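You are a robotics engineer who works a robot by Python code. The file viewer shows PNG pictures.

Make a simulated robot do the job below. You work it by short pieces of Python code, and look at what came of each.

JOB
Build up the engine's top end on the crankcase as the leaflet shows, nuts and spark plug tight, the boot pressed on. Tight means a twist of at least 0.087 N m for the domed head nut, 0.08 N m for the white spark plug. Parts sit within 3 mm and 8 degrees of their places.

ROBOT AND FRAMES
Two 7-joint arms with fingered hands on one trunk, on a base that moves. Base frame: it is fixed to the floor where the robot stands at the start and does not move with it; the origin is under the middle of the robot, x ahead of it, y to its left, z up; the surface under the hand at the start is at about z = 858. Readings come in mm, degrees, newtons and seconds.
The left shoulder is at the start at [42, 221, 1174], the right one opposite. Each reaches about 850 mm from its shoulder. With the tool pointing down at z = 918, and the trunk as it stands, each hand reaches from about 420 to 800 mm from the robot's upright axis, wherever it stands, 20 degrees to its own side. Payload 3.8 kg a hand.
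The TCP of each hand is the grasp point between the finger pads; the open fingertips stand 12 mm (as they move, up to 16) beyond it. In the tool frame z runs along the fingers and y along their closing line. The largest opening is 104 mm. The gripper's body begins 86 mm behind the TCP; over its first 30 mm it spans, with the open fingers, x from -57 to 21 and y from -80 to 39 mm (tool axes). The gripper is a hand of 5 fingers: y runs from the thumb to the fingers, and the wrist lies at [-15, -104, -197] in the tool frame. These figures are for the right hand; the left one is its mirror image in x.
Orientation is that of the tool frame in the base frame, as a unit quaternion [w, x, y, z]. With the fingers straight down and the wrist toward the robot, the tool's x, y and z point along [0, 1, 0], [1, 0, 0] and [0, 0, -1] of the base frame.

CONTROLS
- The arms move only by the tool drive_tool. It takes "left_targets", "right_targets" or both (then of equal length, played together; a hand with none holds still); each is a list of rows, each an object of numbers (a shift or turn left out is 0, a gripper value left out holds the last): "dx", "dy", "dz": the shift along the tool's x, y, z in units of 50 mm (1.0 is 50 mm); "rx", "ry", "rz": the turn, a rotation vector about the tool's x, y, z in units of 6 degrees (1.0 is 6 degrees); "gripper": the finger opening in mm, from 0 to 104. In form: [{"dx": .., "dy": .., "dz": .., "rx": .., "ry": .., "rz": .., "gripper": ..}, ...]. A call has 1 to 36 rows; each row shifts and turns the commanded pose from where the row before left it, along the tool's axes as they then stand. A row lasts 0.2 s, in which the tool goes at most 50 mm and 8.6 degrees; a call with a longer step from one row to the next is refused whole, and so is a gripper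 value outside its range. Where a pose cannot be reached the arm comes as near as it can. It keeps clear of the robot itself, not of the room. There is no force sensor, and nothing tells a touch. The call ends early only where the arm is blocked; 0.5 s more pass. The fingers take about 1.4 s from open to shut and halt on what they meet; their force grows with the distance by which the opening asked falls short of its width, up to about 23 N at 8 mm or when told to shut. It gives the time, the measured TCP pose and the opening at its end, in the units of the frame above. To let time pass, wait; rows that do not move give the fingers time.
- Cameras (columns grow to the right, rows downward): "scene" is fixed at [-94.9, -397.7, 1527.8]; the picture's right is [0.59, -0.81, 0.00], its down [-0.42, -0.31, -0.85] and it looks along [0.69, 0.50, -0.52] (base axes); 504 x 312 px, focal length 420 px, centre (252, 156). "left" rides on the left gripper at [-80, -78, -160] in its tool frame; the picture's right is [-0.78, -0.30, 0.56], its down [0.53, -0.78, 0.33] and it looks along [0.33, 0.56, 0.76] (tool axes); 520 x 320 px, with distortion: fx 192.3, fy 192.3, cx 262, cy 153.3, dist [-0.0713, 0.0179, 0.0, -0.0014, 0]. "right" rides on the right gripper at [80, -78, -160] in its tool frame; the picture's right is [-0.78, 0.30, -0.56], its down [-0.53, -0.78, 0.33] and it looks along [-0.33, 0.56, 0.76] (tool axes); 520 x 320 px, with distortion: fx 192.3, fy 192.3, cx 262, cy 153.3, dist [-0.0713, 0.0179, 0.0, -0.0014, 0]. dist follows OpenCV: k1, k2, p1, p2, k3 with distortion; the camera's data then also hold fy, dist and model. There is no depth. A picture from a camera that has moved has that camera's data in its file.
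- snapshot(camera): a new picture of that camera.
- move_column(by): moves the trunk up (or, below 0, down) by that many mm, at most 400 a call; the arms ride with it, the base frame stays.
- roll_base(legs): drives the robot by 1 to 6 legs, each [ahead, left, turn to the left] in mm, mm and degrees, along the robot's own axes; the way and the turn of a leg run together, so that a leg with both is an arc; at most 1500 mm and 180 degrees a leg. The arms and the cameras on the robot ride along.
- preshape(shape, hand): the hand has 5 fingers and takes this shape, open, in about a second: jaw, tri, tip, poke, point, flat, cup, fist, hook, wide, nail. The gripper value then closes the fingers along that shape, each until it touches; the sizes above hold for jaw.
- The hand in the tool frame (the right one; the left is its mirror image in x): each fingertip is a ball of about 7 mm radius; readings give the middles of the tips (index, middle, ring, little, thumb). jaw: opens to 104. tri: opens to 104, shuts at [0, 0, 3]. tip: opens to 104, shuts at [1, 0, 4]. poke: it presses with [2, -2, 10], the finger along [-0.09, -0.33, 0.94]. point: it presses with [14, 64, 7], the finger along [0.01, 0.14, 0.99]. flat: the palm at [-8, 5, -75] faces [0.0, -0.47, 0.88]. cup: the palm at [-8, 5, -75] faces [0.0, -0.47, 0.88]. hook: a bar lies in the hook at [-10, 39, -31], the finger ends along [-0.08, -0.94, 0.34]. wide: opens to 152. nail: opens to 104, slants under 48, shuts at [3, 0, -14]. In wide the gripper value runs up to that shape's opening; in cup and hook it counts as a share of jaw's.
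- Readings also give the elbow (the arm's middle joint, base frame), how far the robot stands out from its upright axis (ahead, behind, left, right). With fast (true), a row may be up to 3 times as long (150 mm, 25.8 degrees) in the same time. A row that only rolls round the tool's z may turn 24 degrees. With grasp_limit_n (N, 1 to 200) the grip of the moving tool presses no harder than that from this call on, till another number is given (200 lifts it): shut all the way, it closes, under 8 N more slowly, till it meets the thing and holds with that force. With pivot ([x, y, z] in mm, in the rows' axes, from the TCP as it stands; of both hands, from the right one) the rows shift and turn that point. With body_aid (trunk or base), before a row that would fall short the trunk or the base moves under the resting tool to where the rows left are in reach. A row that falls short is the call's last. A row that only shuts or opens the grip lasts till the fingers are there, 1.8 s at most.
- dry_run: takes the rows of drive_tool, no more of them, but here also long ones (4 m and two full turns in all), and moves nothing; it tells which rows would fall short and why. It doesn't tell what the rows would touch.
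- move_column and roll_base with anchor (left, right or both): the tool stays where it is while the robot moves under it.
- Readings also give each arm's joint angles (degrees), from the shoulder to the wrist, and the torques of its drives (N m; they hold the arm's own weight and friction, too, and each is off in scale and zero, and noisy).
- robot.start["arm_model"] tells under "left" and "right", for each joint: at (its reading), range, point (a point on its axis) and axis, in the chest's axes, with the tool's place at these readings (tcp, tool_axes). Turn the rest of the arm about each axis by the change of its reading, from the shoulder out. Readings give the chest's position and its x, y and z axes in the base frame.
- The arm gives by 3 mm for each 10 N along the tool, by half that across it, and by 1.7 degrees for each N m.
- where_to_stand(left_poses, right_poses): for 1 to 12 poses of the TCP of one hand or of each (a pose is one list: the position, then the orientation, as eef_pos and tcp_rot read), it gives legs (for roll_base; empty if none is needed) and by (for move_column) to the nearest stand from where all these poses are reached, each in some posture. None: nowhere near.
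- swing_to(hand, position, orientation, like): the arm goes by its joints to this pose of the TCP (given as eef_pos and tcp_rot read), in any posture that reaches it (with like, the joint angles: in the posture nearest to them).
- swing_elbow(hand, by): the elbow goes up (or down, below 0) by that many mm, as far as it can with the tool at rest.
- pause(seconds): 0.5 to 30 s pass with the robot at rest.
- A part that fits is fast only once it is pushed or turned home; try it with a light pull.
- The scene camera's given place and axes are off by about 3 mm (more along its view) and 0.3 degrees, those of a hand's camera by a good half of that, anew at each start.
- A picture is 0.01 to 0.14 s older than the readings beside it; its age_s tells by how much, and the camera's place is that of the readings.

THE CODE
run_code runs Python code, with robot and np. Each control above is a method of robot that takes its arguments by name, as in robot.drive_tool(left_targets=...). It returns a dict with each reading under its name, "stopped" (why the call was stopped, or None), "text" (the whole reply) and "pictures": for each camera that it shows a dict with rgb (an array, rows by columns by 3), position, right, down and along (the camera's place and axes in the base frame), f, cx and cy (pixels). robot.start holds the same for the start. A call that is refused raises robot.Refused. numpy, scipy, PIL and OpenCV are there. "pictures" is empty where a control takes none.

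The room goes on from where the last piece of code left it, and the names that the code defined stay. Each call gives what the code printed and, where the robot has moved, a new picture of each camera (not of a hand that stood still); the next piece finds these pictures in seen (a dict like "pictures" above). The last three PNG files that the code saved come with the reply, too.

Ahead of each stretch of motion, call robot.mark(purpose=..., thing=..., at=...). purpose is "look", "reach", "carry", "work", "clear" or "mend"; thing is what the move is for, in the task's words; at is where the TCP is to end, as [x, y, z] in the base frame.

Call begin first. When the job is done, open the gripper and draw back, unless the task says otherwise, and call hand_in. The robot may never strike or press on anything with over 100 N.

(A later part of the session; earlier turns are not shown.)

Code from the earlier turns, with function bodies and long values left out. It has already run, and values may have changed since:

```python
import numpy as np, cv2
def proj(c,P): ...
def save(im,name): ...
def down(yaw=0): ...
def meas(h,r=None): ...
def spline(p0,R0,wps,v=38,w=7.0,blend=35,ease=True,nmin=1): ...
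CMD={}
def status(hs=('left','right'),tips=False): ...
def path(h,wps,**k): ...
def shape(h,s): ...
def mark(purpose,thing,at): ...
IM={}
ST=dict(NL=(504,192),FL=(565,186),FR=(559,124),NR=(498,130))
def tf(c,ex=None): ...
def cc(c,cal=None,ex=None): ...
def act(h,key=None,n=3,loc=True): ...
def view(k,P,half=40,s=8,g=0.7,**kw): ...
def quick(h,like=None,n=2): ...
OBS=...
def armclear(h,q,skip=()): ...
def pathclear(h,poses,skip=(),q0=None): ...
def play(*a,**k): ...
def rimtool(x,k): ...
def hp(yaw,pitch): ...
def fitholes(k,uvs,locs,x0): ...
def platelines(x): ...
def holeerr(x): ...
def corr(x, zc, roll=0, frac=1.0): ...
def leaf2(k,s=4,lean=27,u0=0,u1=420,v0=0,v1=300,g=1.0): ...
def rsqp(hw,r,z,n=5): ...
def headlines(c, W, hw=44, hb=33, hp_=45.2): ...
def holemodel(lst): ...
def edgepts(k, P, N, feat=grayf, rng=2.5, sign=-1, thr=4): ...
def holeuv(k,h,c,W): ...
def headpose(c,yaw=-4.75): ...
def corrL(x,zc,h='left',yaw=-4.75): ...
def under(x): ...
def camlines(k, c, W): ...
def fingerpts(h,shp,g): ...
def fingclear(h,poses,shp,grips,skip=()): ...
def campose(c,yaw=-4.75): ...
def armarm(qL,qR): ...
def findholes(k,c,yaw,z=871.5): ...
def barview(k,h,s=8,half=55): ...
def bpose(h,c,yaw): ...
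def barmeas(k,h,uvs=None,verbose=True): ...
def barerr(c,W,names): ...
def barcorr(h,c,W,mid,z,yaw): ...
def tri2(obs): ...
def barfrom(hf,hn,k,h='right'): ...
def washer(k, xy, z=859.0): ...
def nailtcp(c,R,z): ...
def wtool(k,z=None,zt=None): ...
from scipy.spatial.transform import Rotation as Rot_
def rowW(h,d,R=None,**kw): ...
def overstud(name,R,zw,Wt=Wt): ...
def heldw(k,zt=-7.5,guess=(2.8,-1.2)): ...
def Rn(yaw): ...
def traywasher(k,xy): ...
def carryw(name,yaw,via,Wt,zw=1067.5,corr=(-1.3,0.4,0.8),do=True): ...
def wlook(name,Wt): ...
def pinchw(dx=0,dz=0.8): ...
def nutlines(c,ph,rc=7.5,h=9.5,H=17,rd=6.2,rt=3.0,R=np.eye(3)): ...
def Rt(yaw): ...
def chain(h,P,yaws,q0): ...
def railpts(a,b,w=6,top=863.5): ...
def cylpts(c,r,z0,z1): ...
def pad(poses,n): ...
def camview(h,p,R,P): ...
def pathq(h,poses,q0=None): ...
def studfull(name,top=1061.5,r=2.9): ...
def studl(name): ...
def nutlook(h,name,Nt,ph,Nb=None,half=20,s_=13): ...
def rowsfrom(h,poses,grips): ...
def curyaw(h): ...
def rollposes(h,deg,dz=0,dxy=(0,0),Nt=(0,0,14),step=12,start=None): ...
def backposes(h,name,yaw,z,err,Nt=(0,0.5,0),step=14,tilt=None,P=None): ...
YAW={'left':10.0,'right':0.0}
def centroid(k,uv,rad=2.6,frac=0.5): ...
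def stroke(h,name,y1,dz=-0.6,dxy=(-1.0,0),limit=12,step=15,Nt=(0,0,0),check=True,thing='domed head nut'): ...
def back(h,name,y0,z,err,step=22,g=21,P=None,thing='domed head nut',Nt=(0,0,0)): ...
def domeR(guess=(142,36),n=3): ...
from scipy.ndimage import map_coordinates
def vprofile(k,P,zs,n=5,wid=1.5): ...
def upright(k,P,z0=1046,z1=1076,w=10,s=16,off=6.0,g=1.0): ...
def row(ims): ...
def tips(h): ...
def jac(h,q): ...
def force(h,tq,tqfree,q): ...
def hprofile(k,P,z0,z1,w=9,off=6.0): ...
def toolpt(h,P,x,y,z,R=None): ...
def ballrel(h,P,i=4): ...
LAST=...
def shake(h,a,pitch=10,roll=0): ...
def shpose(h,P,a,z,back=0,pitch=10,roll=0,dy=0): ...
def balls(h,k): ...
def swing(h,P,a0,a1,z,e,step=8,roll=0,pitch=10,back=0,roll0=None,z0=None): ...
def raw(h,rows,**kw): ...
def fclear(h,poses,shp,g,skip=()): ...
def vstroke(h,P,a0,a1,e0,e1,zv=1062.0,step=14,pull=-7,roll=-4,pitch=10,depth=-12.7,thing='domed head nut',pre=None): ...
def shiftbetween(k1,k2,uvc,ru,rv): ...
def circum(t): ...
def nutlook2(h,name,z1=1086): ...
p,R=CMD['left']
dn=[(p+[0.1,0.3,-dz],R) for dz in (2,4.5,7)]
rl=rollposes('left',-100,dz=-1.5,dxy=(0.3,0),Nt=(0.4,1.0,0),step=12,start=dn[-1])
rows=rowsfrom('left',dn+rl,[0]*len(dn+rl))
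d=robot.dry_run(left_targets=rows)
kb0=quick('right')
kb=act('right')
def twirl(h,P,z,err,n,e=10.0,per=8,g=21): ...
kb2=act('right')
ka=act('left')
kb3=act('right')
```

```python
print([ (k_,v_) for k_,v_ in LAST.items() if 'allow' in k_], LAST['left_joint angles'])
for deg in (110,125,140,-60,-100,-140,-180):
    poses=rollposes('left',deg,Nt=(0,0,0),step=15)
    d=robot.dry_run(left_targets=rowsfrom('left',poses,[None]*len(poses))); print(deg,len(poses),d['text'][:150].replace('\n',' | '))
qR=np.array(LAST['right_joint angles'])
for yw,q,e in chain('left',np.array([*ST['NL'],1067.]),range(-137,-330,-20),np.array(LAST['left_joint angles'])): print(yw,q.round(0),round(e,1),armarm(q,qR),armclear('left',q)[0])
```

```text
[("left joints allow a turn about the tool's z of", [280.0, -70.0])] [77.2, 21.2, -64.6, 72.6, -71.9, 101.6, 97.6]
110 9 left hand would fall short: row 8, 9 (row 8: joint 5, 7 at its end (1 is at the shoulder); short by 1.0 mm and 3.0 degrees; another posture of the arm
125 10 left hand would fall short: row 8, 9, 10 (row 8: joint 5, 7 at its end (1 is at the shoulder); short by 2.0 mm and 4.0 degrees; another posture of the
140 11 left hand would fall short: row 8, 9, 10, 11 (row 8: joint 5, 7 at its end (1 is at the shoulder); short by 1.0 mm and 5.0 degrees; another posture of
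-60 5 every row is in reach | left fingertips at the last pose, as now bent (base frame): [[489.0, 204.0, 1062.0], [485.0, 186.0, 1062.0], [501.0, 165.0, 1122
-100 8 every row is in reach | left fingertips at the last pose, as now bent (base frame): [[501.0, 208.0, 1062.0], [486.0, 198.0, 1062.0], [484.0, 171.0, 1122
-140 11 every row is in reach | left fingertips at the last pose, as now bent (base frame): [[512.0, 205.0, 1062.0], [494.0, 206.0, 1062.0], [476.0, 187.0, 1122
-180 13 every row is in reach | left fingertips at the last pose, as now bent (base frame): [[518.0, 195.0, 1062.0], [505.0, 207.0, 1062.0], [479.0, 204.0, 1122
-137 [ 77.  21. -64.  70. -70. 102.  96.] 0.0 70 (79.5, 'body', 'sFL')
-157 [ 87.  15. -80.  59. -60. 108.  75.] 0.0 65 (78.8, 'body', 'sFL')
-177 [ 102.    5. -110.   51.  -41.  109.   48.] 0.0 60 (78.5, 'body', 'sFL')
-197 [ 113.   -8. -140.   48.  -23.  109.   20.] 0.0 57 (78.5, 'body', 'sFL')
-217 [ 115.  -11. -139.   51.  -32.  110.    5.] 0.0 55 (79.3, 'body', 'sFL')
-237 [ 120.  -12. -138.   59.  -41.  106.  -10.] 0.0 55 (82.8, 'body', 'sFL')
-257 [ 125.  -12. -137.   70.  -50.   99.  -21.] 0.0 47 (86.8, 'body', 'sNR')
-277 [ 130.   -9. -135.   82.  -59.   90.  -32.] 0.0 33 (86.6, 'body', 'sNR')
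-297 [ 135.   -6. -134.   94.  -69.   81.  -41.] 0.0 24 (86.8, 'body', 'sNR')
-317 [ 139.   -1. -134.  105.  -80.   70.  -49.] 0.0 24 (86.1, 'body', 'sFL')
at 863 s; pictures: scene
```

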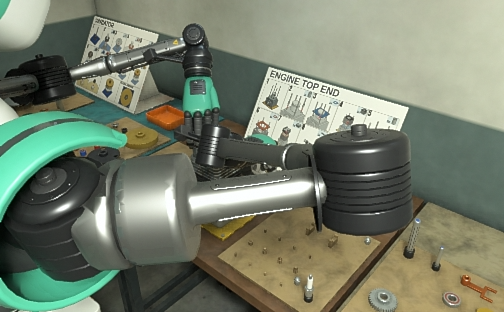

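```python
def zdome(k,P,z0=1066.5,z1=1073.5):
    c=cc(k); C=np.array(IM[k]['position']); P=np.array(P[:2]); d=C[:2]-P; d/=np.linalg.norm(d); t=np.array([-d[1],d[0]])
    S,Z=np.meshgrid(np.arange(-2,3,0.25),np.arange(z0,z1,0.1))
    uv=proj(c,np.stack([P[0]+6*d[0]+t[0]*S,P[1]+6*d[1]+t[1]*S,Z],-1).reshape(-1,3))
    g=map_coordinates(IM[k]['rgb'].astype(float).mean(2),[uv[:,1],uv[:,0]],order=3).reshape(S.shape)
    return round(float(Z.ravel()[g.argmax()]),1)
ks=[]; eN=(1.2,-1.8)
r=stroke('left','NL',-288,dz=0,dxy=(0,0),limit=11,step=17)
for i in range(2):
    if r is None or r['stopped']: break
    r=back('left','NL',-48,1067.3,eN,step=23)
    if r['stopped']: break
    k=act('right'); ks.append(k); print('dome',zdome(k,ST['NL'],1068,1073))
    r=stroke('left','NL',-288,dz=0,dxy=(0,0),limit=11,step=17)
if r is not None and not r['stopped']:
    r=back('left','NL',-48,1067.3,eN,step=23)
    k=act('right'); ks.append(k)
save(row([upright(k,ST['NL'],z0=1048,z1=1080,w=11,s=14) for k in ks]),'a.png')
```

```text
stroke end err [ 2.  -2.6 -1.5] q [ 115.    7. -114.   90.  -86.  102.  -33.] tips [[-8.7, 5.4, 2.7], [9.4, 3.9, 1.6]] [-1.2, -8.8, 1.8] tq [-1.0, 1.01, 0.27] t 866.3
back [ 502.1  188.9 1066.4] err [ 1.7 -3.6 -0.9] q [ 142.   23. -147.  112.  -44.   15.  173.] t 871.0
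R558 n 70 ex [-2.04 -0.17 -0.54 -0.01  0.09  0.  ] sd [0.14 0.18 0.33] med 0.11
   R558 tool [ 528.26   29.33 1024.66] - cmd [ 0.26 -0.67 -1.34] rot [ 0.17  0.34 -0.16]
dome 1070.4
stroke end err [ 3.  -0.6  0.7] q [ 117.    8. -114.   92.  -87.  100.  -37.] tips [[-9.5, 1.2, 4.9], [8.6, 5.0, 4.7]] [1.4, -11.9, 3.4] tq [-0.3, -0.06, 0.08] t 875.8
back [ 503.2  190.3 1068.2] err [ 2.8 -2.2  0.9] q [ 142.   22. -147.  112.  -42.   15.  171.] t 880.4
R559 n 70 ex [-2.19 -0.59 -0.51  0.01  0.09 -0.  ] sd [0.13 0.18 0.33] med 0.11
   R559 tool [ 528.11   29.21 1024.69] - cmd [ 0.11 -0.79 -1.31] rot [ 0.17  0.34 -0.16]
dome 1069.7
stroke end err [-0.1 -2.  -0.6] q [ 116.    8. -115.   92.  -88.  100.  -37.] tips [[-9.1, 5.3, 4.5], [8.8, 6.3, 3.1]] [0.8, -11.1, 2.7] tq [-1.09, 0.35, 0.25] t 885.3
back [ 503.4  190.5 1066. ] err [ 3.  -2.  -1.3] q [ 142.   23. -147.  112.  -42.   15.  172.] t 889.6
R560 n 69 ex [-0.2  -0.37 -1.08  0.06 -0.02  0.13] sd [0.13 0.17 0.34] med 0.11
   R560 tool [ 528.6    29.93 1024.12] - cmd [ 0.6  -0.07 -1.88] rot [ 0.13  0.25 -0.18]
at 890 s; pictures: scene, left, a.png
```

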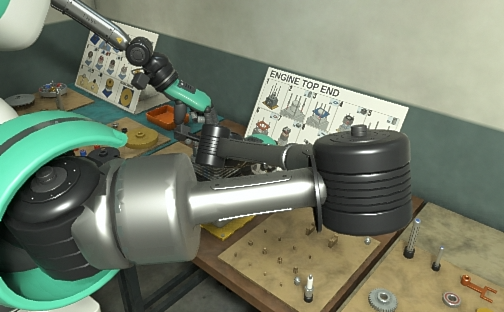

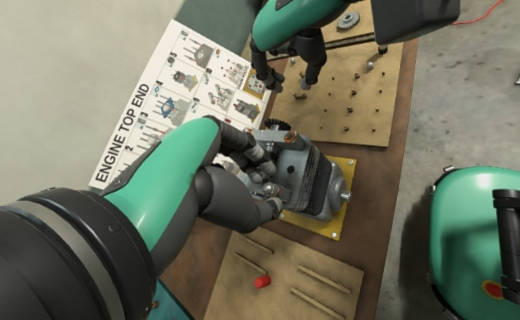

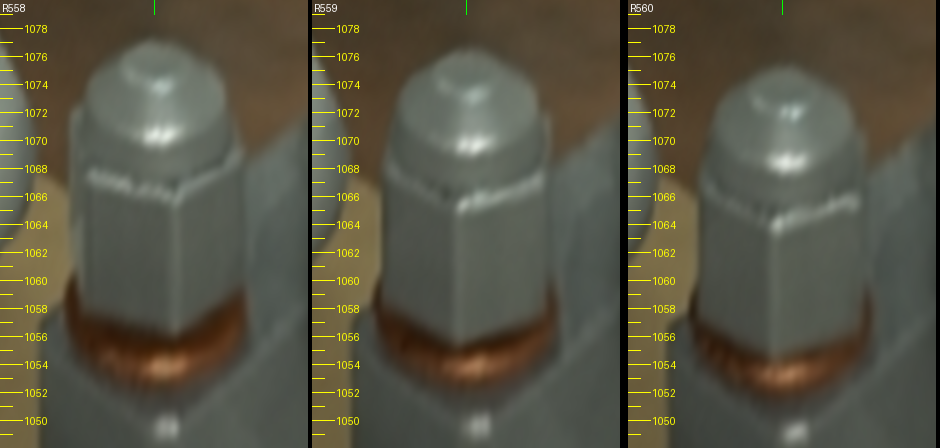

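```python
ks=['R560']; eN=(2.0,-1.9)
for i in range(2):
    r=stroke('left','NL',-288,dz=0,dxy=(1.0,0),limit=11,step=17)
    if r is None or r['stopped']: break
    r=back('left','NL',-48,1067.0,eN,step=23)
    k=act('right'); ks.append(k)
    if r['stopped']: break
save(row([upright(k,ST['NL'],z0=1048,z1=1078,w=10,s=16) for k in ks]),'a.png')
```

```text
stroke end err [ 0.3 -0.4 -0.6] q [ 116.    8. -114.   92.  -88.  100.  -37.] tips [[-9.0, 5.8, 4.3], [9.5, 6.5, 3.8]] [0.5, -10.4, 2.6] tq [-1.88, -0.07, 0.36] t 894.6
back [ 502.8  191.5 1067.5] err [ 3.2 -1.1  0.5] q [ 141.   23. -146.  111.  -44.   16.  173.] t 898.8
R561 n 70 ex [ 0.3  -1.2  -0.68  0.06 -0.01  0.13] sd [0.13 0.16 0.34] med 0.11
   R561 tool [ 528.5    29.8  1023.92] - cmd [ 0.5  -0.2  -2.08] rot [ 0.14  0.27 -0.17]
stroke end err [ 0.1 -2.6 -1.5] q [ 117.    8. -115.   92.  -87.   99.  -37.] tips [[-8.8, 6.8, 4.1], [9.2, 6.8, 3.3]] [0.2, -10.2, 2.2] tq [-1.6, 0.31, 0.29] t 903.7
back [ 502.2  190.7 1066.6] err [ 2.6 -1.9 -0.4] q [ 142.   22. -147.  112.  -42.   16.  171.] t 907.9
R562 n 68 ex [-0.22 -0.78 -0.47  0.08 -0.01  0.13] sd [0.13 0.17 0.34] med 0.12
   R562 tool [ 528.48   29.62 1023.93] - cmd [ 0.48 -0.38 -2.07] rot [ 0.16  0.27 -0.17]
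at 908 s; pictures: scene, a.png
```

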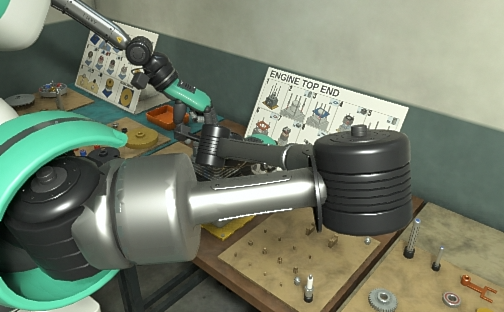

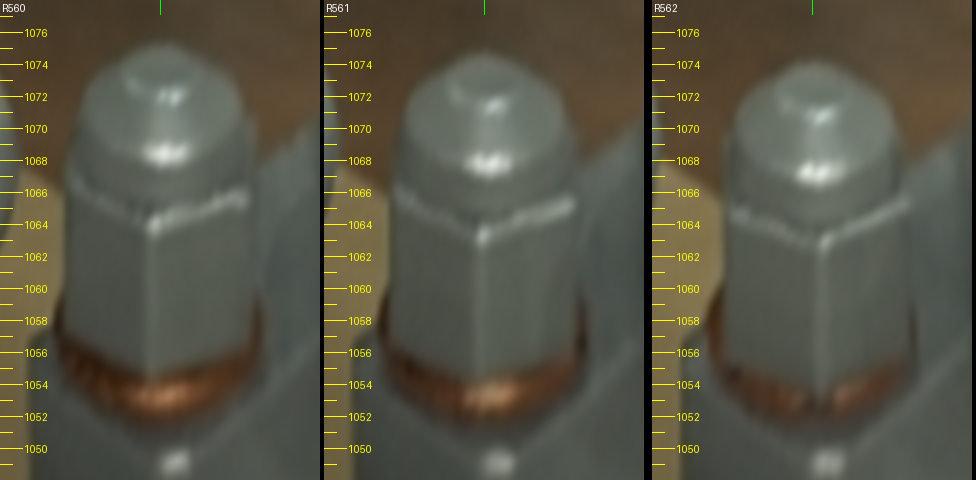

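```python
OBS['sNL']=cylpts(ST['NL'],6.8,1053,1071)
p,R=CMD['left']; P=ST['NL']
mark('reach','domed head nut',[480,205,1067])
r=raw('left',rowsfrom('left',[(p+[0,0,8],R),(p+[0,0,18],R),(p+[0,0,25],R)],[21]*3))
shape('left','tip')
p,R=CMD['left']; qR=np.array(LAST['right_joint angles'])
for aend in (150,140):
    wps=[shpose('left',P,a,zz,bk,pt) for a,pt,bk,zz in ((60,70,10,1094),(85,40,22,1084),(115,18,30,1070),(aend,10,26,1063))]
    poses=path('left',wps,v=25,w=11,blend=8)
    gr=[max(24,96-16*(i+1)) for i in range(len(poses))]
    qs=pathq('left',poses)
    rows=rowsfrom('left',poses,gr); d=robot.dry_run(left_targets=rows)
    print(aend,len(poses),pathclear('left',poses),[min(fclear('left',[po],'tip',min(96,g+20)))[:2] for po,g in zip(poses,gr)],min(armarm(q,qR) for q in qs),d['text'][:200])
```

```text
left pos [ 502.7  192.2 1091.6] err [ 3.07 -0.36 -0.4 ] rot err [ 0.2   0.44 -5.53] grip 103.8 tip q [ 144.   24. -145.  111.  -40.   19.  170.]
   tips [[0.5, 58.0, 2.1], [9.2, -5.5, -43.1], [24.3, -7.7, -55.3], [36.3, -8.7, -61.9], [-0.3, -58.7, 2.7]]
t 910.4 stopped None
150 14 ((103.6, 'body', 'head', 13, 0.0), array([ 38.,  38., -79., 133., -41., -95., 166.])) [(32.3, 'sFL'), (30.2, 'sFL'), (29.8, 'sFL'), (32.2, 'sFL'), (30.5, 'sNL'), (29.6, 'sNL'), (28.4, 'sNL'), (26.9, 'sNL'), (26.1, 'sNL'), (26.2, 'sNL'), (25.2, 'sNL'), (24.4, 'sNL'), (24.3, 'sNL'), (24.5, 'sNL')] 82 left hand would fall short: row 4, 5 (row 4: joint 3, 7 at its end (1 is at the shoulder); short by 4.0 mm and 8.0 degrees; another posture of the arm reaches the last pose; with body_aid the robot lo
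140 13 ((102.8, 'body', 'head', 12, 0.0), array([ 39.,  48., -79., 136., -37., -81., 169.])) [(32.3, 'sFL'), (30.1, 'sFL'), (29.7, 'sFL'), (32.1, 'sFL'), (30.5, 'sNL'), (29.5, 'sNL'), (28.3, 'sNL'), (26.8, 'sNL'), (26.1, 'sNL'), (26.1, 'sNL'), (25.1, 'sNL'), (24.5, 'sNL'), (24.3, 'sNL')] 91 left hand would fall short: row 4, 5 (row 4: joint 3, 7 at its end (1 is at the shoulder); short by 4.0 mm and 9.0 degrees; another posture of the arm reaches the last pose; with body_aid the robot lo
at 910 s; pictures: scene, left
```

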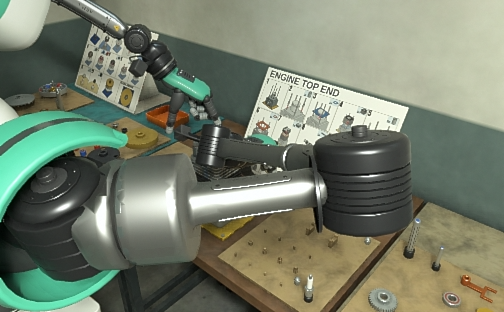

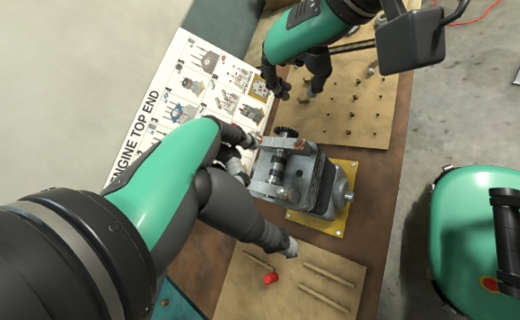

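```python
import re
def robotcmd(h):
    d=robot.dry_run(**{h+'_targets':[dict(dz=1e-4)]}); m=re.search(r'\(base frame\): (\[\[.*\]\])',d['text']); W=np.array(eval(m.group(1))); T=np.array(LAST[h+'_fingertips'])
    Rr,_=Rot_.align_vectors(W-W.mean(0),T-T.mean(0)); Rr=Rr.as_matrix(); return W.mean(0)-Rr@T.mean(0),Rr
for h in ('left','right'):
    pc,Rc=robotcmd(h); print(h,pc.round(1),CMD[h][0].round(1),np.degrees(Rot_.from_matrix(Rc@CMD[h][1].T).as_rotvec()).round(1))
for seq in (((36,60,10,1094),(45,25,25,1084),(75,10,32,1070),(110,10,32,1066),(140,10,26,1063)),((36,65,10,1094),(55,30,25,1084),(90,10,32,1070),(140,10,26,1063))):
    wps=[shpose('left',P,a,zz,bk,pt) for a,pt,bk,zz in seq]
    poses=path('left',wps,v=25,w=12,blend=8)
    gr=[max(24,96-16*(i+1)) for i in range(len(poses))]
    rows=rowsfrom('left',poses,gr); d=robot.dry_run(left_targets=rows)
    print(len(poses),pathclear('left',poses),min(min(fclear('left',[po],'tip',min(96,g+20))) for po,g in zip(poses,gr)),d['text'][:200])
```

```text
left [ 502.2  191.4 1091.4] [ 499.6  192.6 1092. ] [ 0.2  1.1 -5.6]
right [ 528.5   29.8 1024.6] [ 528.   30. 1026.] [ 0.6  0.7 -0.9]
15 ((76.6, 'body', 'sFL', 5, 0.0), array([-26.,  -8., -25., 136., -37., -31., 100.])) (17.6, 'sFL', [-1.0, 35.0, -5.0]) every row is in reach
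left fingertips at the last pose, as now bent (base frame): [[527.0, 249.0, 1067.0], [450.0, 238.0, 1066.0], [437.0, 246.0, 1053.0], [431.0, 252.0, 1043.0], [443.0, 167.0, 1068.0
15 ((87.7, 'body', 'sFL', 5, 0.0), array([-22.,   0., -27., 136., -42., -37., 112.])) (23.8, 'sFL', [-1.0, 32.0, -0.0]) every row is in reach
left fingertips at the last pose, as now bent (base frame): [[526.0, 249.0, 1067.0], [450.0, 238.0, 1066.0], [437.0, 246.0, 1053.0], [431.0, 252.0, 1043.0], [443.0, 167.0, 1068.0
at 910 s; pictures: scene
```

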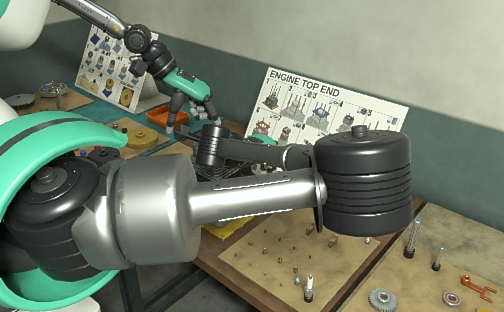

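```python
CMD['left']=(robotcmd('left')[0],meas('left')[1].copy())
wps=[shpose('left',P,a,zz,bk,pt) for a,pt,bk,zz in ((36,65,10,1094),(55,30,25,1084),(90,10,32,1070),(140,10,26,1063))]
poses=path('left',wps,v=25,w=12,blend=8)
gr=[max(24,96-16*(i+1)) for i in range(len(poses))]
rows=rowsfrom('left',poses,gr); d=robot.dry_run(left_targets=rows); print(d['text'][:100])
if 'every row' in d['text']:
    mark('reach','domed head nut',poses[-1][0].round(0).tolist())
    r=raw('left',rows,fast=True); status(); print(LAST['left_elbow'])
    ka=act('left'); kb=act('right')
    save(row([upright('R562',ST['NL'],z0=1048,z1=1078,w=10),upright(kb,ST['NL'],z0=1048,z1=1078,w=14),upright(ka,ST['NL'],z0=1048,z1=1078,w=14)]),'a.png')
```

```text
every row is in reach
left fingertips at the last pose, as now bent (base frame): [[518.0, 252.0, 10
left pos [ 479.6  209.1 1066.4] err [ 0.07 -0.11 -1.69] rot err [-0.26  0.19  0.35] grip 21.6 tip q [-20.   4. -29. 136. -45. -40. 118.]
right pos [ 527.9   30.1 1025.8] err [-0.1  0.1 -0.2] rot err [-0.05  0.38 -0.17] grip 23.9 tri q [ 105.   53. -118.  130. -157.   69.  -81.]
t 914.7 stopped None
[-18.3, 387.8, 977.3]
L563 n 73 ex [ 0.27  0.59 -0.59  0.08  0.09  0.03] sd [0.35 0.36 0.43] med 0.08
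   L563 tool [ 479.87  209.69 1065.81] - cmd [ 0.34  0.49 -2.28] rot [0.03 0.21 0.28]
R564 n 73 ex [ 0.39 -0.88 -1.41 -0.03  0.01 -0.05] sd [0.12 0.16 0.33] med 0.12
   R564 tool [ 528.29   29.22 1024.39] - cmd [ 0.29 -0.78 -1.61] rot [ 0.19  0.23 -0.16]
at 915 s; pictures: scene, left, a.png
```

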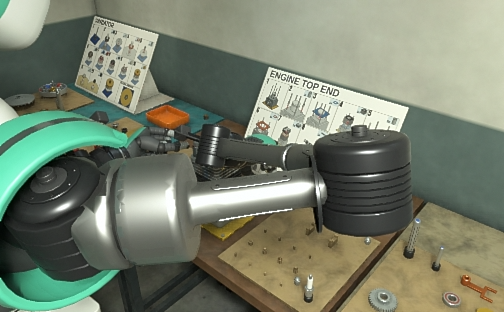

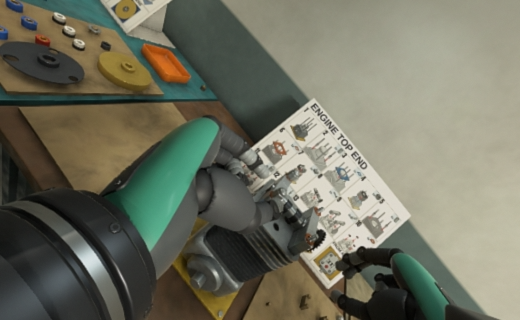

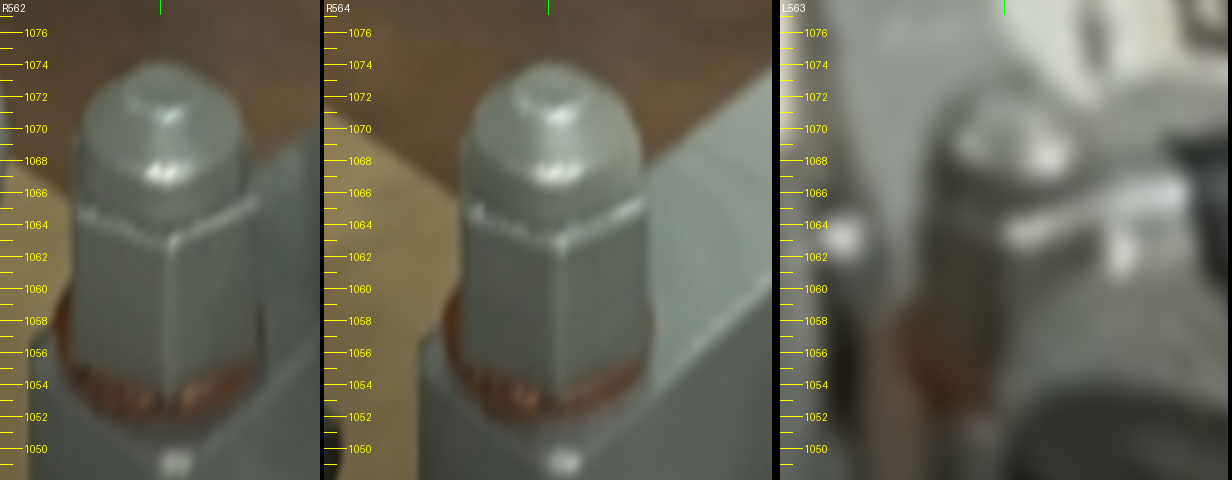

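```python
P=ST['NL']; eA=np.array([0.3,0.3,-1.5])
for a in (128,100,80,64):
    po=[shpose('left',P,a,1061.7,-12.7,10,2)]
    print(a,fclear('left',po,'tip',23,skip=('sNL','barL')),fclear('left',po,'tip',0,skip=('sNL','barL')))
poses=[shpose('left',P,a,z,bk,10,rl) for a,z,bk,rl in ((136,1062.5,18,1),(131,1062,6,2),(128,1062,-6,2),(128,1062,-12.7,2))]
poses=[(p_-eA,R_) for p_,R_ in poses]
sw=swing('left',P,128,64,1061.7,eA,roll=2,back=-7,step=14)
d=robot.dry_run(left_targets=rowsfrom('left',poses+sw,[24]*len(poses+sw))); print(d['text'][:150])
if 'every row' in d['text']:
    mark('reach','domed head nut',poses[-1][0].round(0).tolist())
    r=raw('left',rowsfrom('left',poses,[24]*4)); print(tips('left'))
    ka=act('left'); pk,Rk=tf(ka)[:2]; print('nut in tool',Rk.T@(np.array([*P,1061])-pk),np.round(balls('left',ka),1))
```

```text
128 [(6.6, 'head', [42.0, 5.0, -36.0])] [(6.6, 'head', [42.0, 5.0, -36.0])]
100 [(8.0, 'camshaft', [-1.0, 18.0, 4.0])] [(9.9, 'camshaft', [-1.0, 19.0, -10.0])]
80 [(7.0, 'head', [42.0, 25.0, -36.0])] [(7.0, 'head', [42.0, 25.0, -36.0])]
64 [(-2.1, 'head', [42.0, 25.0, -36.0])] [(-2.1, 'head', [42.0, 25.0, -36.0])]
every row is in reach
left fingertips at the last pose, as now bent (base frame): [[515.0, 175.0, 1063.0], [517.0, 232.0, 1061.0], [520.0, 243.0, 1047
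idx [0.1, 19.5, 4.1] th [-0.1, -19.5, 3.6] w 21.6 err [-1.5 -0.1  1.1] tq [-0.55, 1.06, 0.02]
L565 n 71 ex [ 0.45  0.08 -1.84  0.08  0.07  0.04] sd [0.32 0.33 0.41] med 0.07
   L565 tool [ 505.95  183.08 1061.16] - cmd [-1.09  0.01 -0.71] rot [-0.22 -0.06 -0.11]
nut in tool [ 1.66  1.2  -8.48] [[ 523.9  191.8 1061. ]
 [ 492.7  168.4 1060. ]]
at 916 s; pictures: scene, left
```

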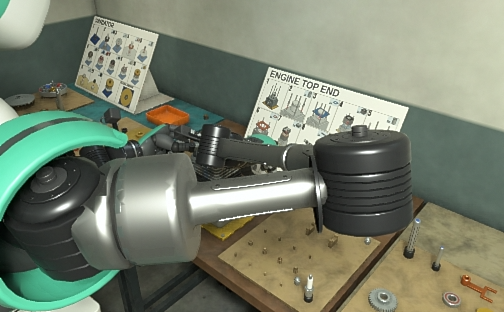

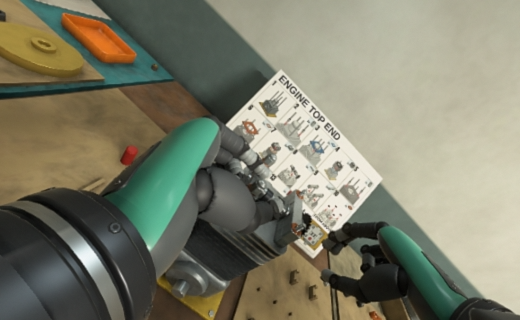

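```python
eA=np.array([-0.6,0.2,-0.6]); eB=np.array([0.3,0.0,-0.8])
r=vstroke('left',P,128,76,eA,eB,zv=1061.4,step=13,roll=2,pull=-7.5)
ka=act('left'); kb=act('right')
save(row([upright('R564',ST['NL'],z0=1048,z1=1078,w=10),upright(kb,ST['NL'],z0=1048,z1=1078,w=14),upright(ka,ST['NL'],z0=1048,z1=1078,w=14)]),'a.png')
```

```text
end idx [-3.5, -0.2, 0.3] th [2.7, -3.1, 1.5] w 0.0 err [-4.2 -9.2  4.2] tq [0.02, -1.48, -0.1]
open idx [1.1, 20.5, 3.6] th [0.1, -20.4, 3.3] w 24.7 err [ 0.2 -0.3 -0.6] tq [0.26, 0.79, 0.03] F was [  8.4   1.1 -11.3]
L566 n 85 ex [ 0.3   1.77 -0.69 -0.03  0.09 -0.08] sd [0.21 0.19 0.28] med 0.12
   L566 tool [ 500.8   188.07 1060.21] - cmd [ 0.47  1.42 -1.26] rot [-0.18 -0.05 -0.04]
R567 n 73 ex [ 0.77 -0.11 -0.07 -0.05  0.08 -0.06] sd [0.13 0.17 0.33] med 0.12
   R567 tool [ 528.17   29.09 1024.53] - cmd [ 0.17 -0.91 -1.47] rot [ 0.18  0.31 -0.17]
at 921 s; pictures: scene, left, a.png
```

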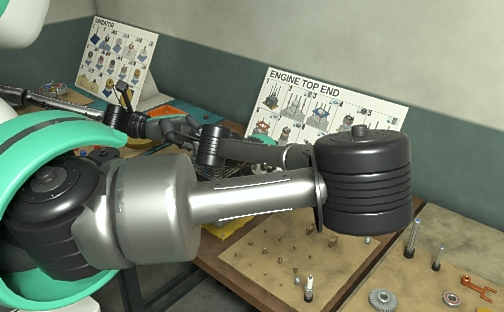

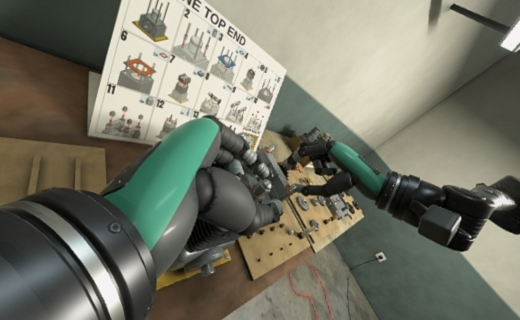

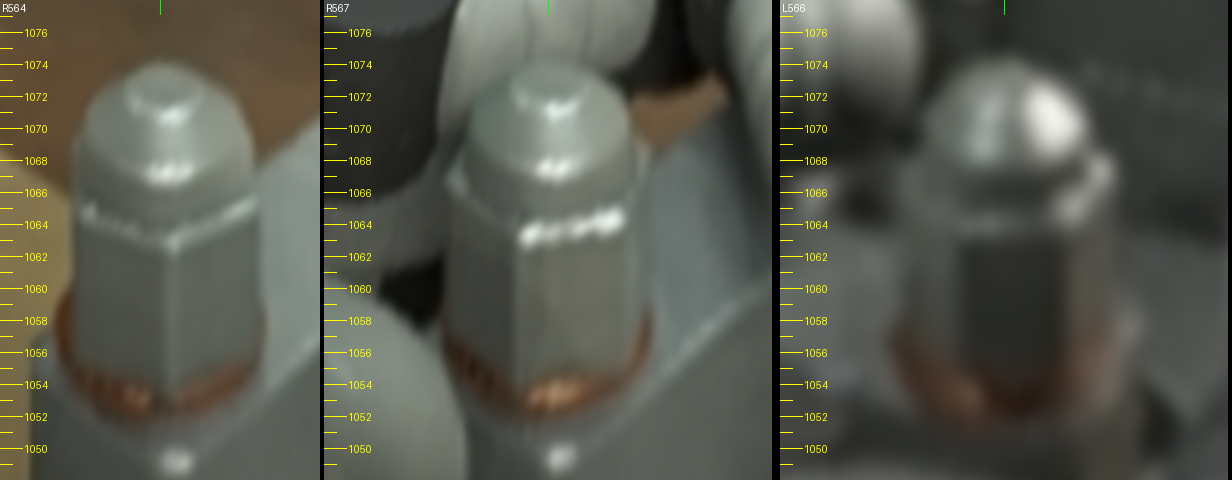

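```python
def twist(h,P,a0,a1,e,z=1060.6,roll=0,depth=-2.5,look=True,thing='domed head nut',pitch=10):
    poses=[shpose(h,P,a0,z+0.3,depth,pitch,roll)]; poses=[(p_-e,R_) for p_,R_ in poses]
    mark('reach',thing,poses[-1][0].round(0).tolist())
    return poses
eB=np.array([0.4,1.0,-1.0])
for a in (80,65,55,50):
    po=[shpose('left',P,a,1060.6,-3,10,2)]; print(a,fclear('left',po,'tip',7,skip=('sNL','barL')))
p_,R_=shpose('left',P,80,1060.8,-2.0,10,2)
mark('reach','domed head nut',p_.round(0).tolist())
r=raw('left',rowsfrom('left',[(p_-eB,R_)],[22])); print(tips('left'))
ka=act('left'); pk,Rk=tf(ka)[:2]; print('nut in tool',Rk.T@(np.array([*P,1061])-pk),np.round(balls('left',ka),1))
```

```text
80 [(10.0, 'camshaft', [-1.0, 18.0, -5.0])]
65 [(7.3, 'head', [42.0, 25.0, -36.0])]
55 [(0.1, 'head', [42.0, 25.0, -36.0])]
50 [(-3.9, 'head', [42.0, 25.0, -36.0])]
idx [0.5, 17.7, 4.1] th [0.4, -17.8, 3.2] w 20.9 err [-1.8 -0.6  1.3] tq [0.15, 0.85, 0.04]
L568 n 84 ex [ 1.43  1.58 -1.79 -0.    0.12 -0.01] sd [0.22 0.19 0.29] med 0.10
   L568 tool [ 501.13  191.88 1061.51] - cmd [-0.33  0.96 -0.51] rot [-0.12 -0.08  0.14]
nut in tool [0.34 0.7  1.18] [[ 517.9  184.8 1061. ]
 [ 483.1  192.  1059.9]]
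at 922 s; pictures: scene, left
```

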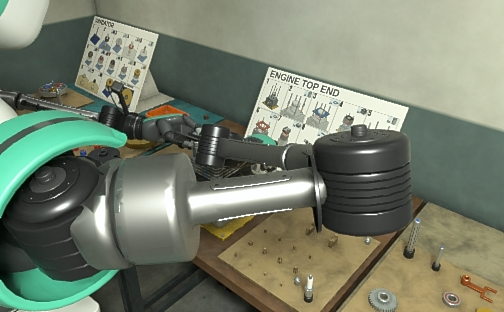

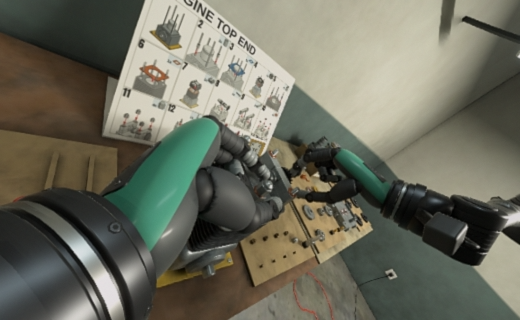

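```python
import inspect
status()
print(CMD['left'], CMD['right'])
```

```text
left pos [ 499.7  190.3 1063.3] err [-1.76 -0.62  1.27] rot err [-0.4  -0.12  0.37] grip 20.9 tip q [ 65.  62. -88. 110.  21.  15. 128.]
right pos [ 526.9   29.5 1024.8] err [-1.1 -0.5 -1.2] rot err [-0.04  0.37 -0.25] grip 23.9 tri q [ 104.   53. -118.  130. -157.   69.  -81.]
t 921.9 stopped None
(array([ 501.46,  190.92, 1062.03]), array([[ 0.06,  0.98, -0.17],
       [ 0.16, -0.18, -0.97],
       [-0.98,  0.03, -0.17]])) (array([ 528.,   30., 1026.]), array([[-0.  ,  0.94,  0.34],
       [ 1.  ,  0.  ,  0.  ],
       [-0.  ,  0.34, -0.94]]))
at 922 s; pictures: none, as the robot has not moved
```

```python
eB=np.array([0.4,1.0,-1.0])
P=ST['NL']
def sp(a,back=-3,z=1060.4):
    p,R=shpose('left',P,a,z,back,10,2)
    return (p-eB,R)
poses=[sp(80),sp(80),sp(80),sp(72),sp(62),sp(57),sp(57),sp(57)]
grips=[21,0,0,0,0,0,26,26]
rows=rowsfrom('left',poses,grips)
for r in rows: print({k:round(v,2) for k,v in r.items()})
print(np.round(poses[0][0],1), np.round(poses[-1][0],1))
k0=act('right')
save(row([upright('R567',P),upright(k0,P)]),'a.png')
```

```text
{'dx': 0.01, 'dy': -0.0, 'dz': 0.02, 'gripper': 21.0}
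{'gripper': 0.0}
{'gripper': 0.0}
{'dx': 0.0, 'dy': 0.0, 'dz': 0.0, 'rx': 1.31, 'ry': -0.05, 'rz': 0.23, 'gripper': 0.0}
{'dx': 0.0, 'dy': 0.0, 'dz': 0.0, 'rx': 1.64, 'ry': -0.06, 'rz': 0.29, 'gripper': 0.0}
{'dx': 0.0, 'dy': 0.0, 'dz': 0.0, 'rx': 0.82, 'ry': -0.03, 'rz': 0.14, 'gripper': 0.0}
{'gripper': 26.0}
{'gripper': 26.0}
[ 501.3  190.  1061.5] [ 501.4  189.9 1061.5]
R569 n 72 ex [ 0.93 -0.13 -0.45 -0.04  0.01 -0.05] sd [0.12 0.16 0.33] med 0.12
   R569 tool [ 527.83   29.37 1024.35] - cmd [-0.17 -0.63 -1.65] rot [ 0.18  0.22 -0.15]
at 922 s; pictures: a.png
```

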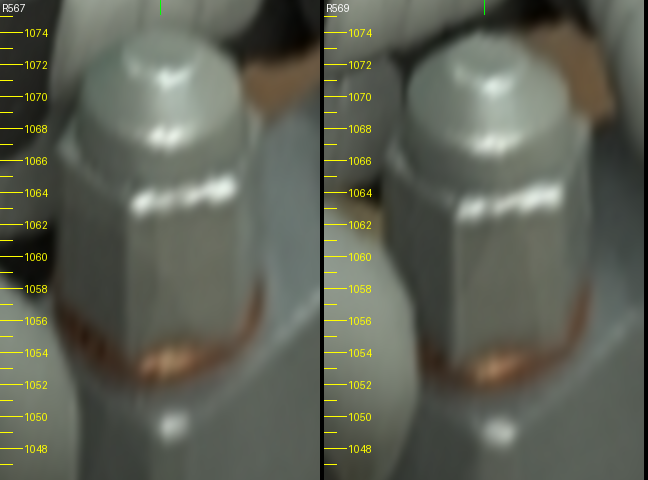

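```python
mark('work','domed head nut',poses[-1][0])
r=raw('left',rows,fast=True,grasp_limit_n=200)
status()
k1=act('right')
save(row([upright(k0,P),upright(k1,P)]),'a.png')
```

```text
STOPPED stopped in row 7 (left hand): the arm was blocked; the commanded pose is now the measured one
resynced
left pos [ 492.4  185.  1070.4] err [0. 0. 0.] rot err [0. 0. 0.] grip 4.7 tip q [  81.   52. -104.   92.    8.   42.  145.]
right pos [ 524.8   29.5 1025.2] err [-3.2 -0.5 -0.8] rot err [-0.04  0.05 -0.25] grip 23.9 tri q [ 104.   53. -118.  130. -158.   69.  -81.]
t 924.4 stopped stopped in row 7 (left hand): the arm was blocked; the commanded pose is now the measured one
R570 n 74 ex [ 0.36 -0.64  0.71  0.02  0.    0.03] sd [0.12 0.16 0.33] med 0.11
   R570 tool [ 525.16   28.86 1025.91] - cmd [-2.84 -1.14 -0.09] rot [ 0.21  0.03 -0.17]
at 924 s; pictures: scene, left, a.png
```

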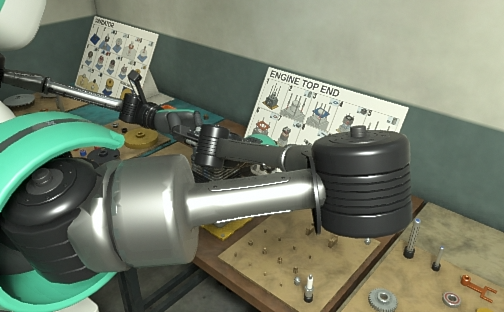

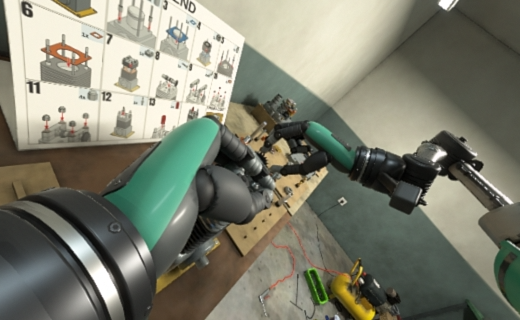

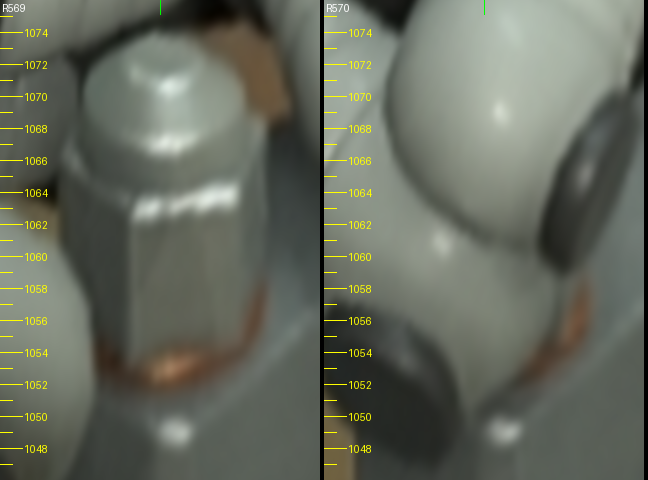

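```python
print(r['text'][:2500])
print(tips('left'))
p,R=meas('left'); print(p,R)
save(view(k1,np.array([*P[:2],1060.]),half=45,s=6),'a.png')
kl=act('left',loc=False)
save(view(kl,np.array([*P[:2],1060.]),half=50,s=6),'b.png')
```

```text
time_s: 924.4
left_eef_pos: [492.4, 185.0, 1070.4]
left_tcp_rot: [0.334, 0.67, 0.362, -0.555]
left_gripper_width: 4.7
left_shape: tip
left_fingertips: [[-1.1, 4.9, 3.0], [9.0, -3.8, -49.0], [24.5, -7.5, -57.5], [36.6, -9.3, -63.6], [3.9, -7.2, 1.2]]
left_joint angles: [80.8, 51.5, -103.8, 91.9, 8.5, 42.2, 145.0]
left_joint torques: [10.78, -0.32, 6.68, 1.92, 0.09, 0.01, 0.04]
left_elbow: [266.2, 594.5, 1210.0]
right_eef_pos: [524.8, 29.5, 1025.2]
right_tcp_rot: [0.123, 0.698, 0.695, 0.122]
right_gripper_width: 23.9
right_shape: tri
right_fingertips: [[8.1, 18.9, 3.6], [-8.6, 19.0, 2.5], [-24.0, -7.3, -54.2], [-36.8, -8.2, -61.0], [0.1, -20.3, 3.5]]
right_joint angles: [104.4, 53.2, -118.5, 130.1, -157.5, 68.6, -80.8]
right_joint torques: [10.8, -0.44, 7.7, 0.13, -1.07, 0.07, 0.02]
right_elbow: [258.9, -277.7, 1284.7]
left joints allow a turn about the tool's z of: [90.0, -30.0]
trunk travel left (down, up): [-331.0, 125.0]
robot x, y, heading: [47.3, 161.7, -0.1]
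stands out: [530.0, 365.0, 503.0, 509.0]
chest position: [24.4, 161.6, 1259.9]
chest axes: [[0.9992, -0.0021, -0.0399], [0.0021, 1.0, 0.0008], [0.0398, -0.0008, 0.9992]]
stopped in row 7 (left hand): the arm was blocked; the commanded pose is now the measured one
idx [-1.1, 4.9, 3.0] th [3.9, -7.2, 1.2] w 4.7 err [0. 0. 0.] tq [0.09, 0.01, 0.04]
[ 492.4  185.  1070.4] [[ 0.12  0.86 -0.5 ]
 [ 0.11 -0.51 -0.85]
 [-0.99  0.05 -0.16]]
   L571 tool [ 492.4  185.  1070.4] - cmd [0. 0. 0.] rot [ 0.22 -0.18 -0.13]
at 924 s; pictures: a.png, b.png
```

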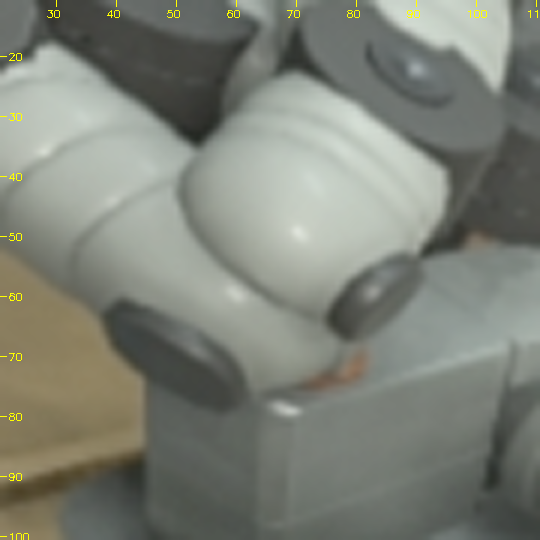

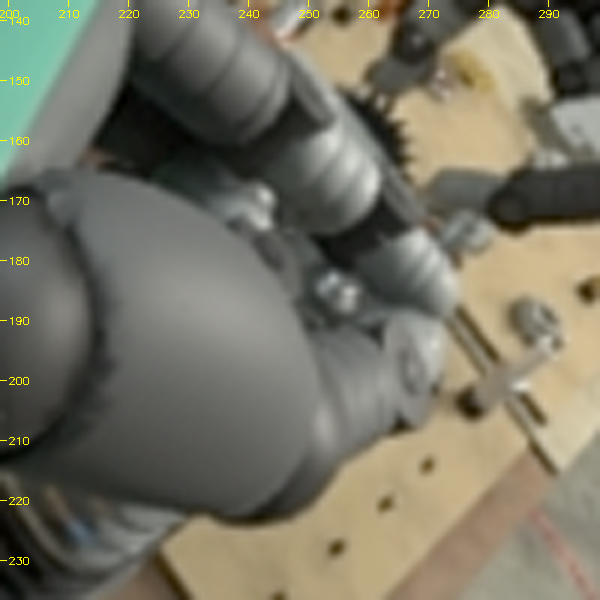

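```python
p,R=CMD['left']
# exit: open, then back along the hand and up
p1=p+np.array([0,0,6.]); 
pe,Re=shpose('left',P,66,1078,26,10,2)
poses=[(p,R),(p,R)]+spline(p,R,[(p1-R[:,2]*6,R),(pe,Re)],v=18,w=4,blend=5)
grips=[26]*len(poses)
print(len(poses), np.round(pe,1))
print(fclear('left',poses[2:],'tip',26,skip=('sNL',)))
mark('clear','domed head nut',pe)
r=play({'left':poses},{'left':grips})
status()
k2=act('right')
save(row([upright(k0,P),upright(k2,P)]),'a.png')
```

```text
6 [ 513.4  217.  1083.1]
[(4.7, 'camshaft', [42.0, 25.0, -36.0]), (16.1, 'sFL', [-1.0, 35.0, -20.0]), (20.2, 'sFL', [-1.0, 34.0, -14.0]), (23.2, 'sFL', [-1.0, 30.0, -10.0])]
left pos [ 518.2  217.4 1079. ] err [ 4.83  0.38 -4.09] rot err [-0.11  0.3  -0.39] grip 26.0 tip q [  82.   56. -103.   93.    9.   40.  147.]
t 926.4 stopped None
left pos [ 518.2  217.4 1079. ] err [ 4.83  0.38 -4.09] rot err [-0.11  0.3  -0.39] grip 26.0 tip q [  82.   56. -103.   93.    9.   40.  147.]
right pos [ 527.7   29.  1025.2] err [-0.3 -1.  -0.8] rot err [-0.12  0.29 -0.27] grip 23.9 tri q [ 104.   53. -118.  130. -157.   69.  -81.]
t 926.4 stopped None
R572 n 72 ex [ 0.58  0.08 -0.6  -0.04 -0.01 -0.03] sd [0.13 0.17 0.35] med 0.12
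   R572 tool [ 528.28   29.08 1024.6 ] - cmd [ 0.28 -0.92 -1.4 ] rot [ 0.19  0.33 -0.17]
at 926 s; pictures: scene, right, left, a.png
```

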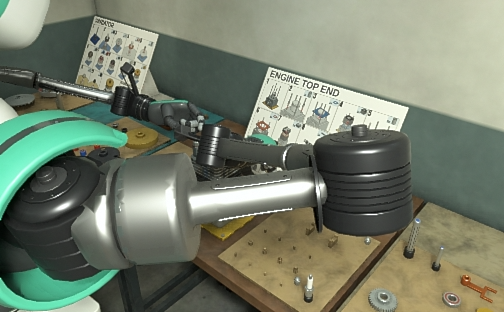

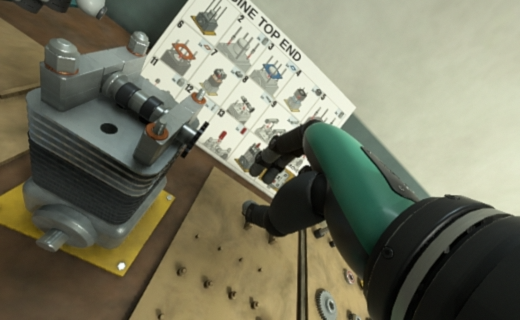

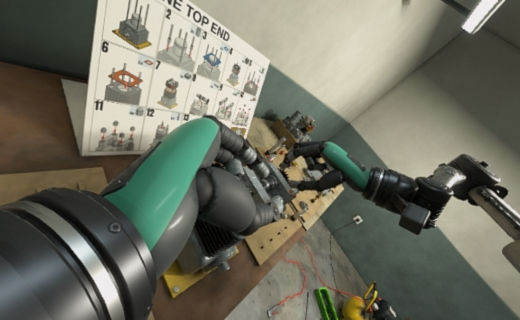

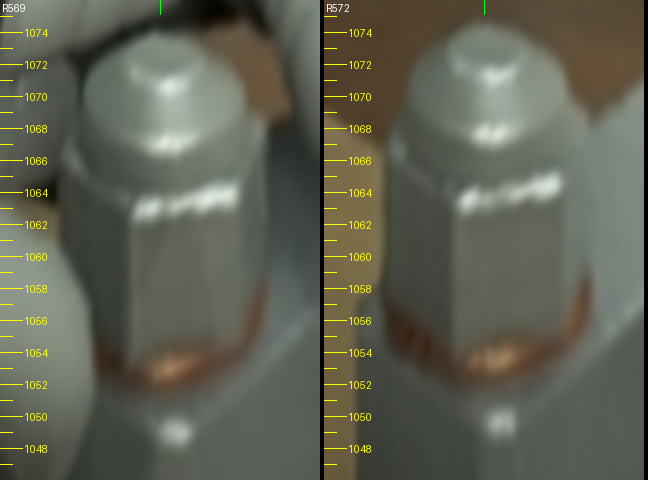

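```python
print(robotcmd('left'))
print(CMD['left'])
qL=np.array(LAST['left_joint angles']); qR=np.array(LAST['right_joint angles'])
print(qL,qR)
for j in robot.start['arm_model']['left']['joints'] if 'joints' in robot.start['arm_model']['left'] else []:
    print(j)
print(robot.start['arm_model']['left'] if 'joints' not in robot.start['arm_model']['left'] else '')
print(hp(0,20)); print(down(0))
```

```text
(array([ 516.59,  217.8 , 1078.36]), array([[ 0.1 ,  0.91, -0.41],
       [ 0.15, -0.42, -0.9 ],
       [-0.98,  0.03, -0.17]]))
(array([ 513.37,  217.02, 1083.09]), array([[ 0.1 ,  0.91, -0.4 ],
       [ 0.14, -0.41, -0.9 ],
       [-0.98,  0.03, -0.17]]))
[  82.2   56.1 -103.4   92.8    9.    39.7  146.7] [ 104.5   53.2 -118.4  130.2 -157.4   68.7  -80.9]
{'at': [101.35, 54.11, -40.43, 102.75, 75.68, -115.17, 37.38], 'range': [[-66.0, 170.0], [-23.0, 147.0], [-147.0, 147.0], [2.0, 144.0], [-164.0, 164.0], [-115.0, 115.0], [-172.0, 172.0]], 'point': [[39.7, 152.0, 0.2], [39.7, 221.0, 0.2], [90.0, 292.0, 10.4], [218.3, 446.4, 59.1], [261.4, 409.6, 152.3], [312.5, 286.9, 331.5], [350.3, 287.0, 291.6]], 'axis': [[0.0, -1.0, -0.0001], [-0.197, -0.0001, 0.9804], [-0.5748, -0.8101, -0.1155], [0.7323, -0.4462, -0.5144], [-0.2293, 0.5497, -0.8033], [-0.4402, -0.7946, -0.4182], [-0.6882, -0.0005, 0.7255]], 'slides': [False, False, False, False, False, False, False], 'tcp': [438.6, 272.1, 147.3], 'tool_axes': [[-0.0003, 1.0, 0.0004], [0.9936, 0.0003, 0.113], [0.113, 0.0005, -0.9936]]}
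[[ 0.    0.94  0.34]
 [ 1.    0.    0.  ]
 [ 0.    0.34 -0.94]]
[[ 0.  1.  0.]
 [ 1.  0.  0.]
 [ 0.  0. -1.]]
at 926 s; pictures: scene
```

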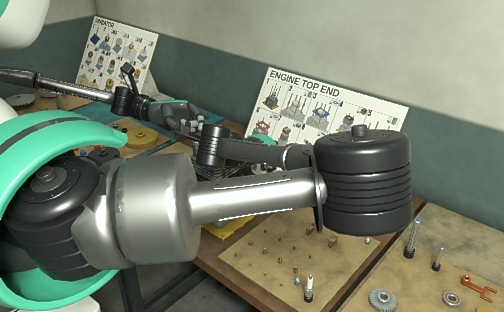

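```python
CMD['left']=robotcmd('left')
p,R=CMD['left']
VL=(np.array([530.,286,1028]),hp(0,20))
from scipy.spatial.transform import Rotation as Rot
def slerp(R0,R1,t):
    return R0@Rot.from_rotvec(t*Rot.from_matrix(R0.T@R1).as_rotvec()).as_matrix()
def tryL(wps,**k):
    poses=spline(p,R,wps,**k)
    qs=pathq('left',poses)
    return poses,qs
for amid,pit in [(66,45),(90,40),(115,30),(125,35)]:
    pm,Rm=shpose('left',P,amid,1095,70,pit,0)
    poses,qs=tryL([(pm,Rm),VL],v=36,w=7.5)
    print(amid,pit,len(poses),np.round(pm))
    try:
        for q in qs[::3]+[qs[-1]]: print('   ',np.round(q))
    except Exception as e:
        print(type(qs), qs)
```

```text
66 45 14 [ 523.  238. 1147.]
    [  86.   57. -106.   95.    5.   37.  150.]
    [ 121.   55. -131.  104.  -10.   29.  166.]
    [ 138.   49. -145.  110.  -18.   18.  170.]
    [ 133.   51. -145.  113.  -32.    3.  170.]
    [ 128.   41. -141.  130.   27.  -58.  117.]
    [ 127.   39. -141.  130.   26.  -62.  118.]
90 40 14 [ 502.  247. 1142.]
    [  85.   59. -105.   97.    6.   35.  149.]
    [ 128.   62. -140.  118.   -3.   10.  167.]
    [ 138.   63. -141.  128.   61.  -21.  100.]
    [ 131.   56. -137.  131.   39.  -41.  110.]
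    [ 125.   43. -138.  130.   27.  -61.  115.]
    [ 124.   41. -138.  130.   26.  -63.  115.]
115 30 17 [ 475.  248. 1132.]
    [  83.   59. -104.   98.    8.   34.  147.]
    [  97.   73. -113.  124.    5.    0.  154.]
    [ 114.   75. -126.  141.   12.  -36.  154.]
    [ 125.   67. -132.  142.   21.  -49.  141.]
    [ 127.   55. -136.  136.   25.  -55.  127.]
    [ 126.   42. -139.  130.   26.  -61.  118.]
    [ 125.   40. -140.  130.   26.  -62.  117.]
125 35 19 [ 467.  240. 1137.]
    [  83.   59. -104.   98.    8.   34.  147.]
    [  97.   71. -114.  123.    5.    1.  156.]
    [ 118.   72. -128.  141.   14.  -34.  155.]
    [ 130.   56. -134.  142.   25.  -60.  164.]
    [ 133.   51. -139.  141.   26.  -60.  147.]
    [ 133.   41. -144.  135.   27.  -59.  133.]
    [ 130.   35. -145.  130.   27.  -60.  122.]
    [ 130.   35. -145.  130.   27.  -60.  122.]
at 926 s; pictures: scene
```

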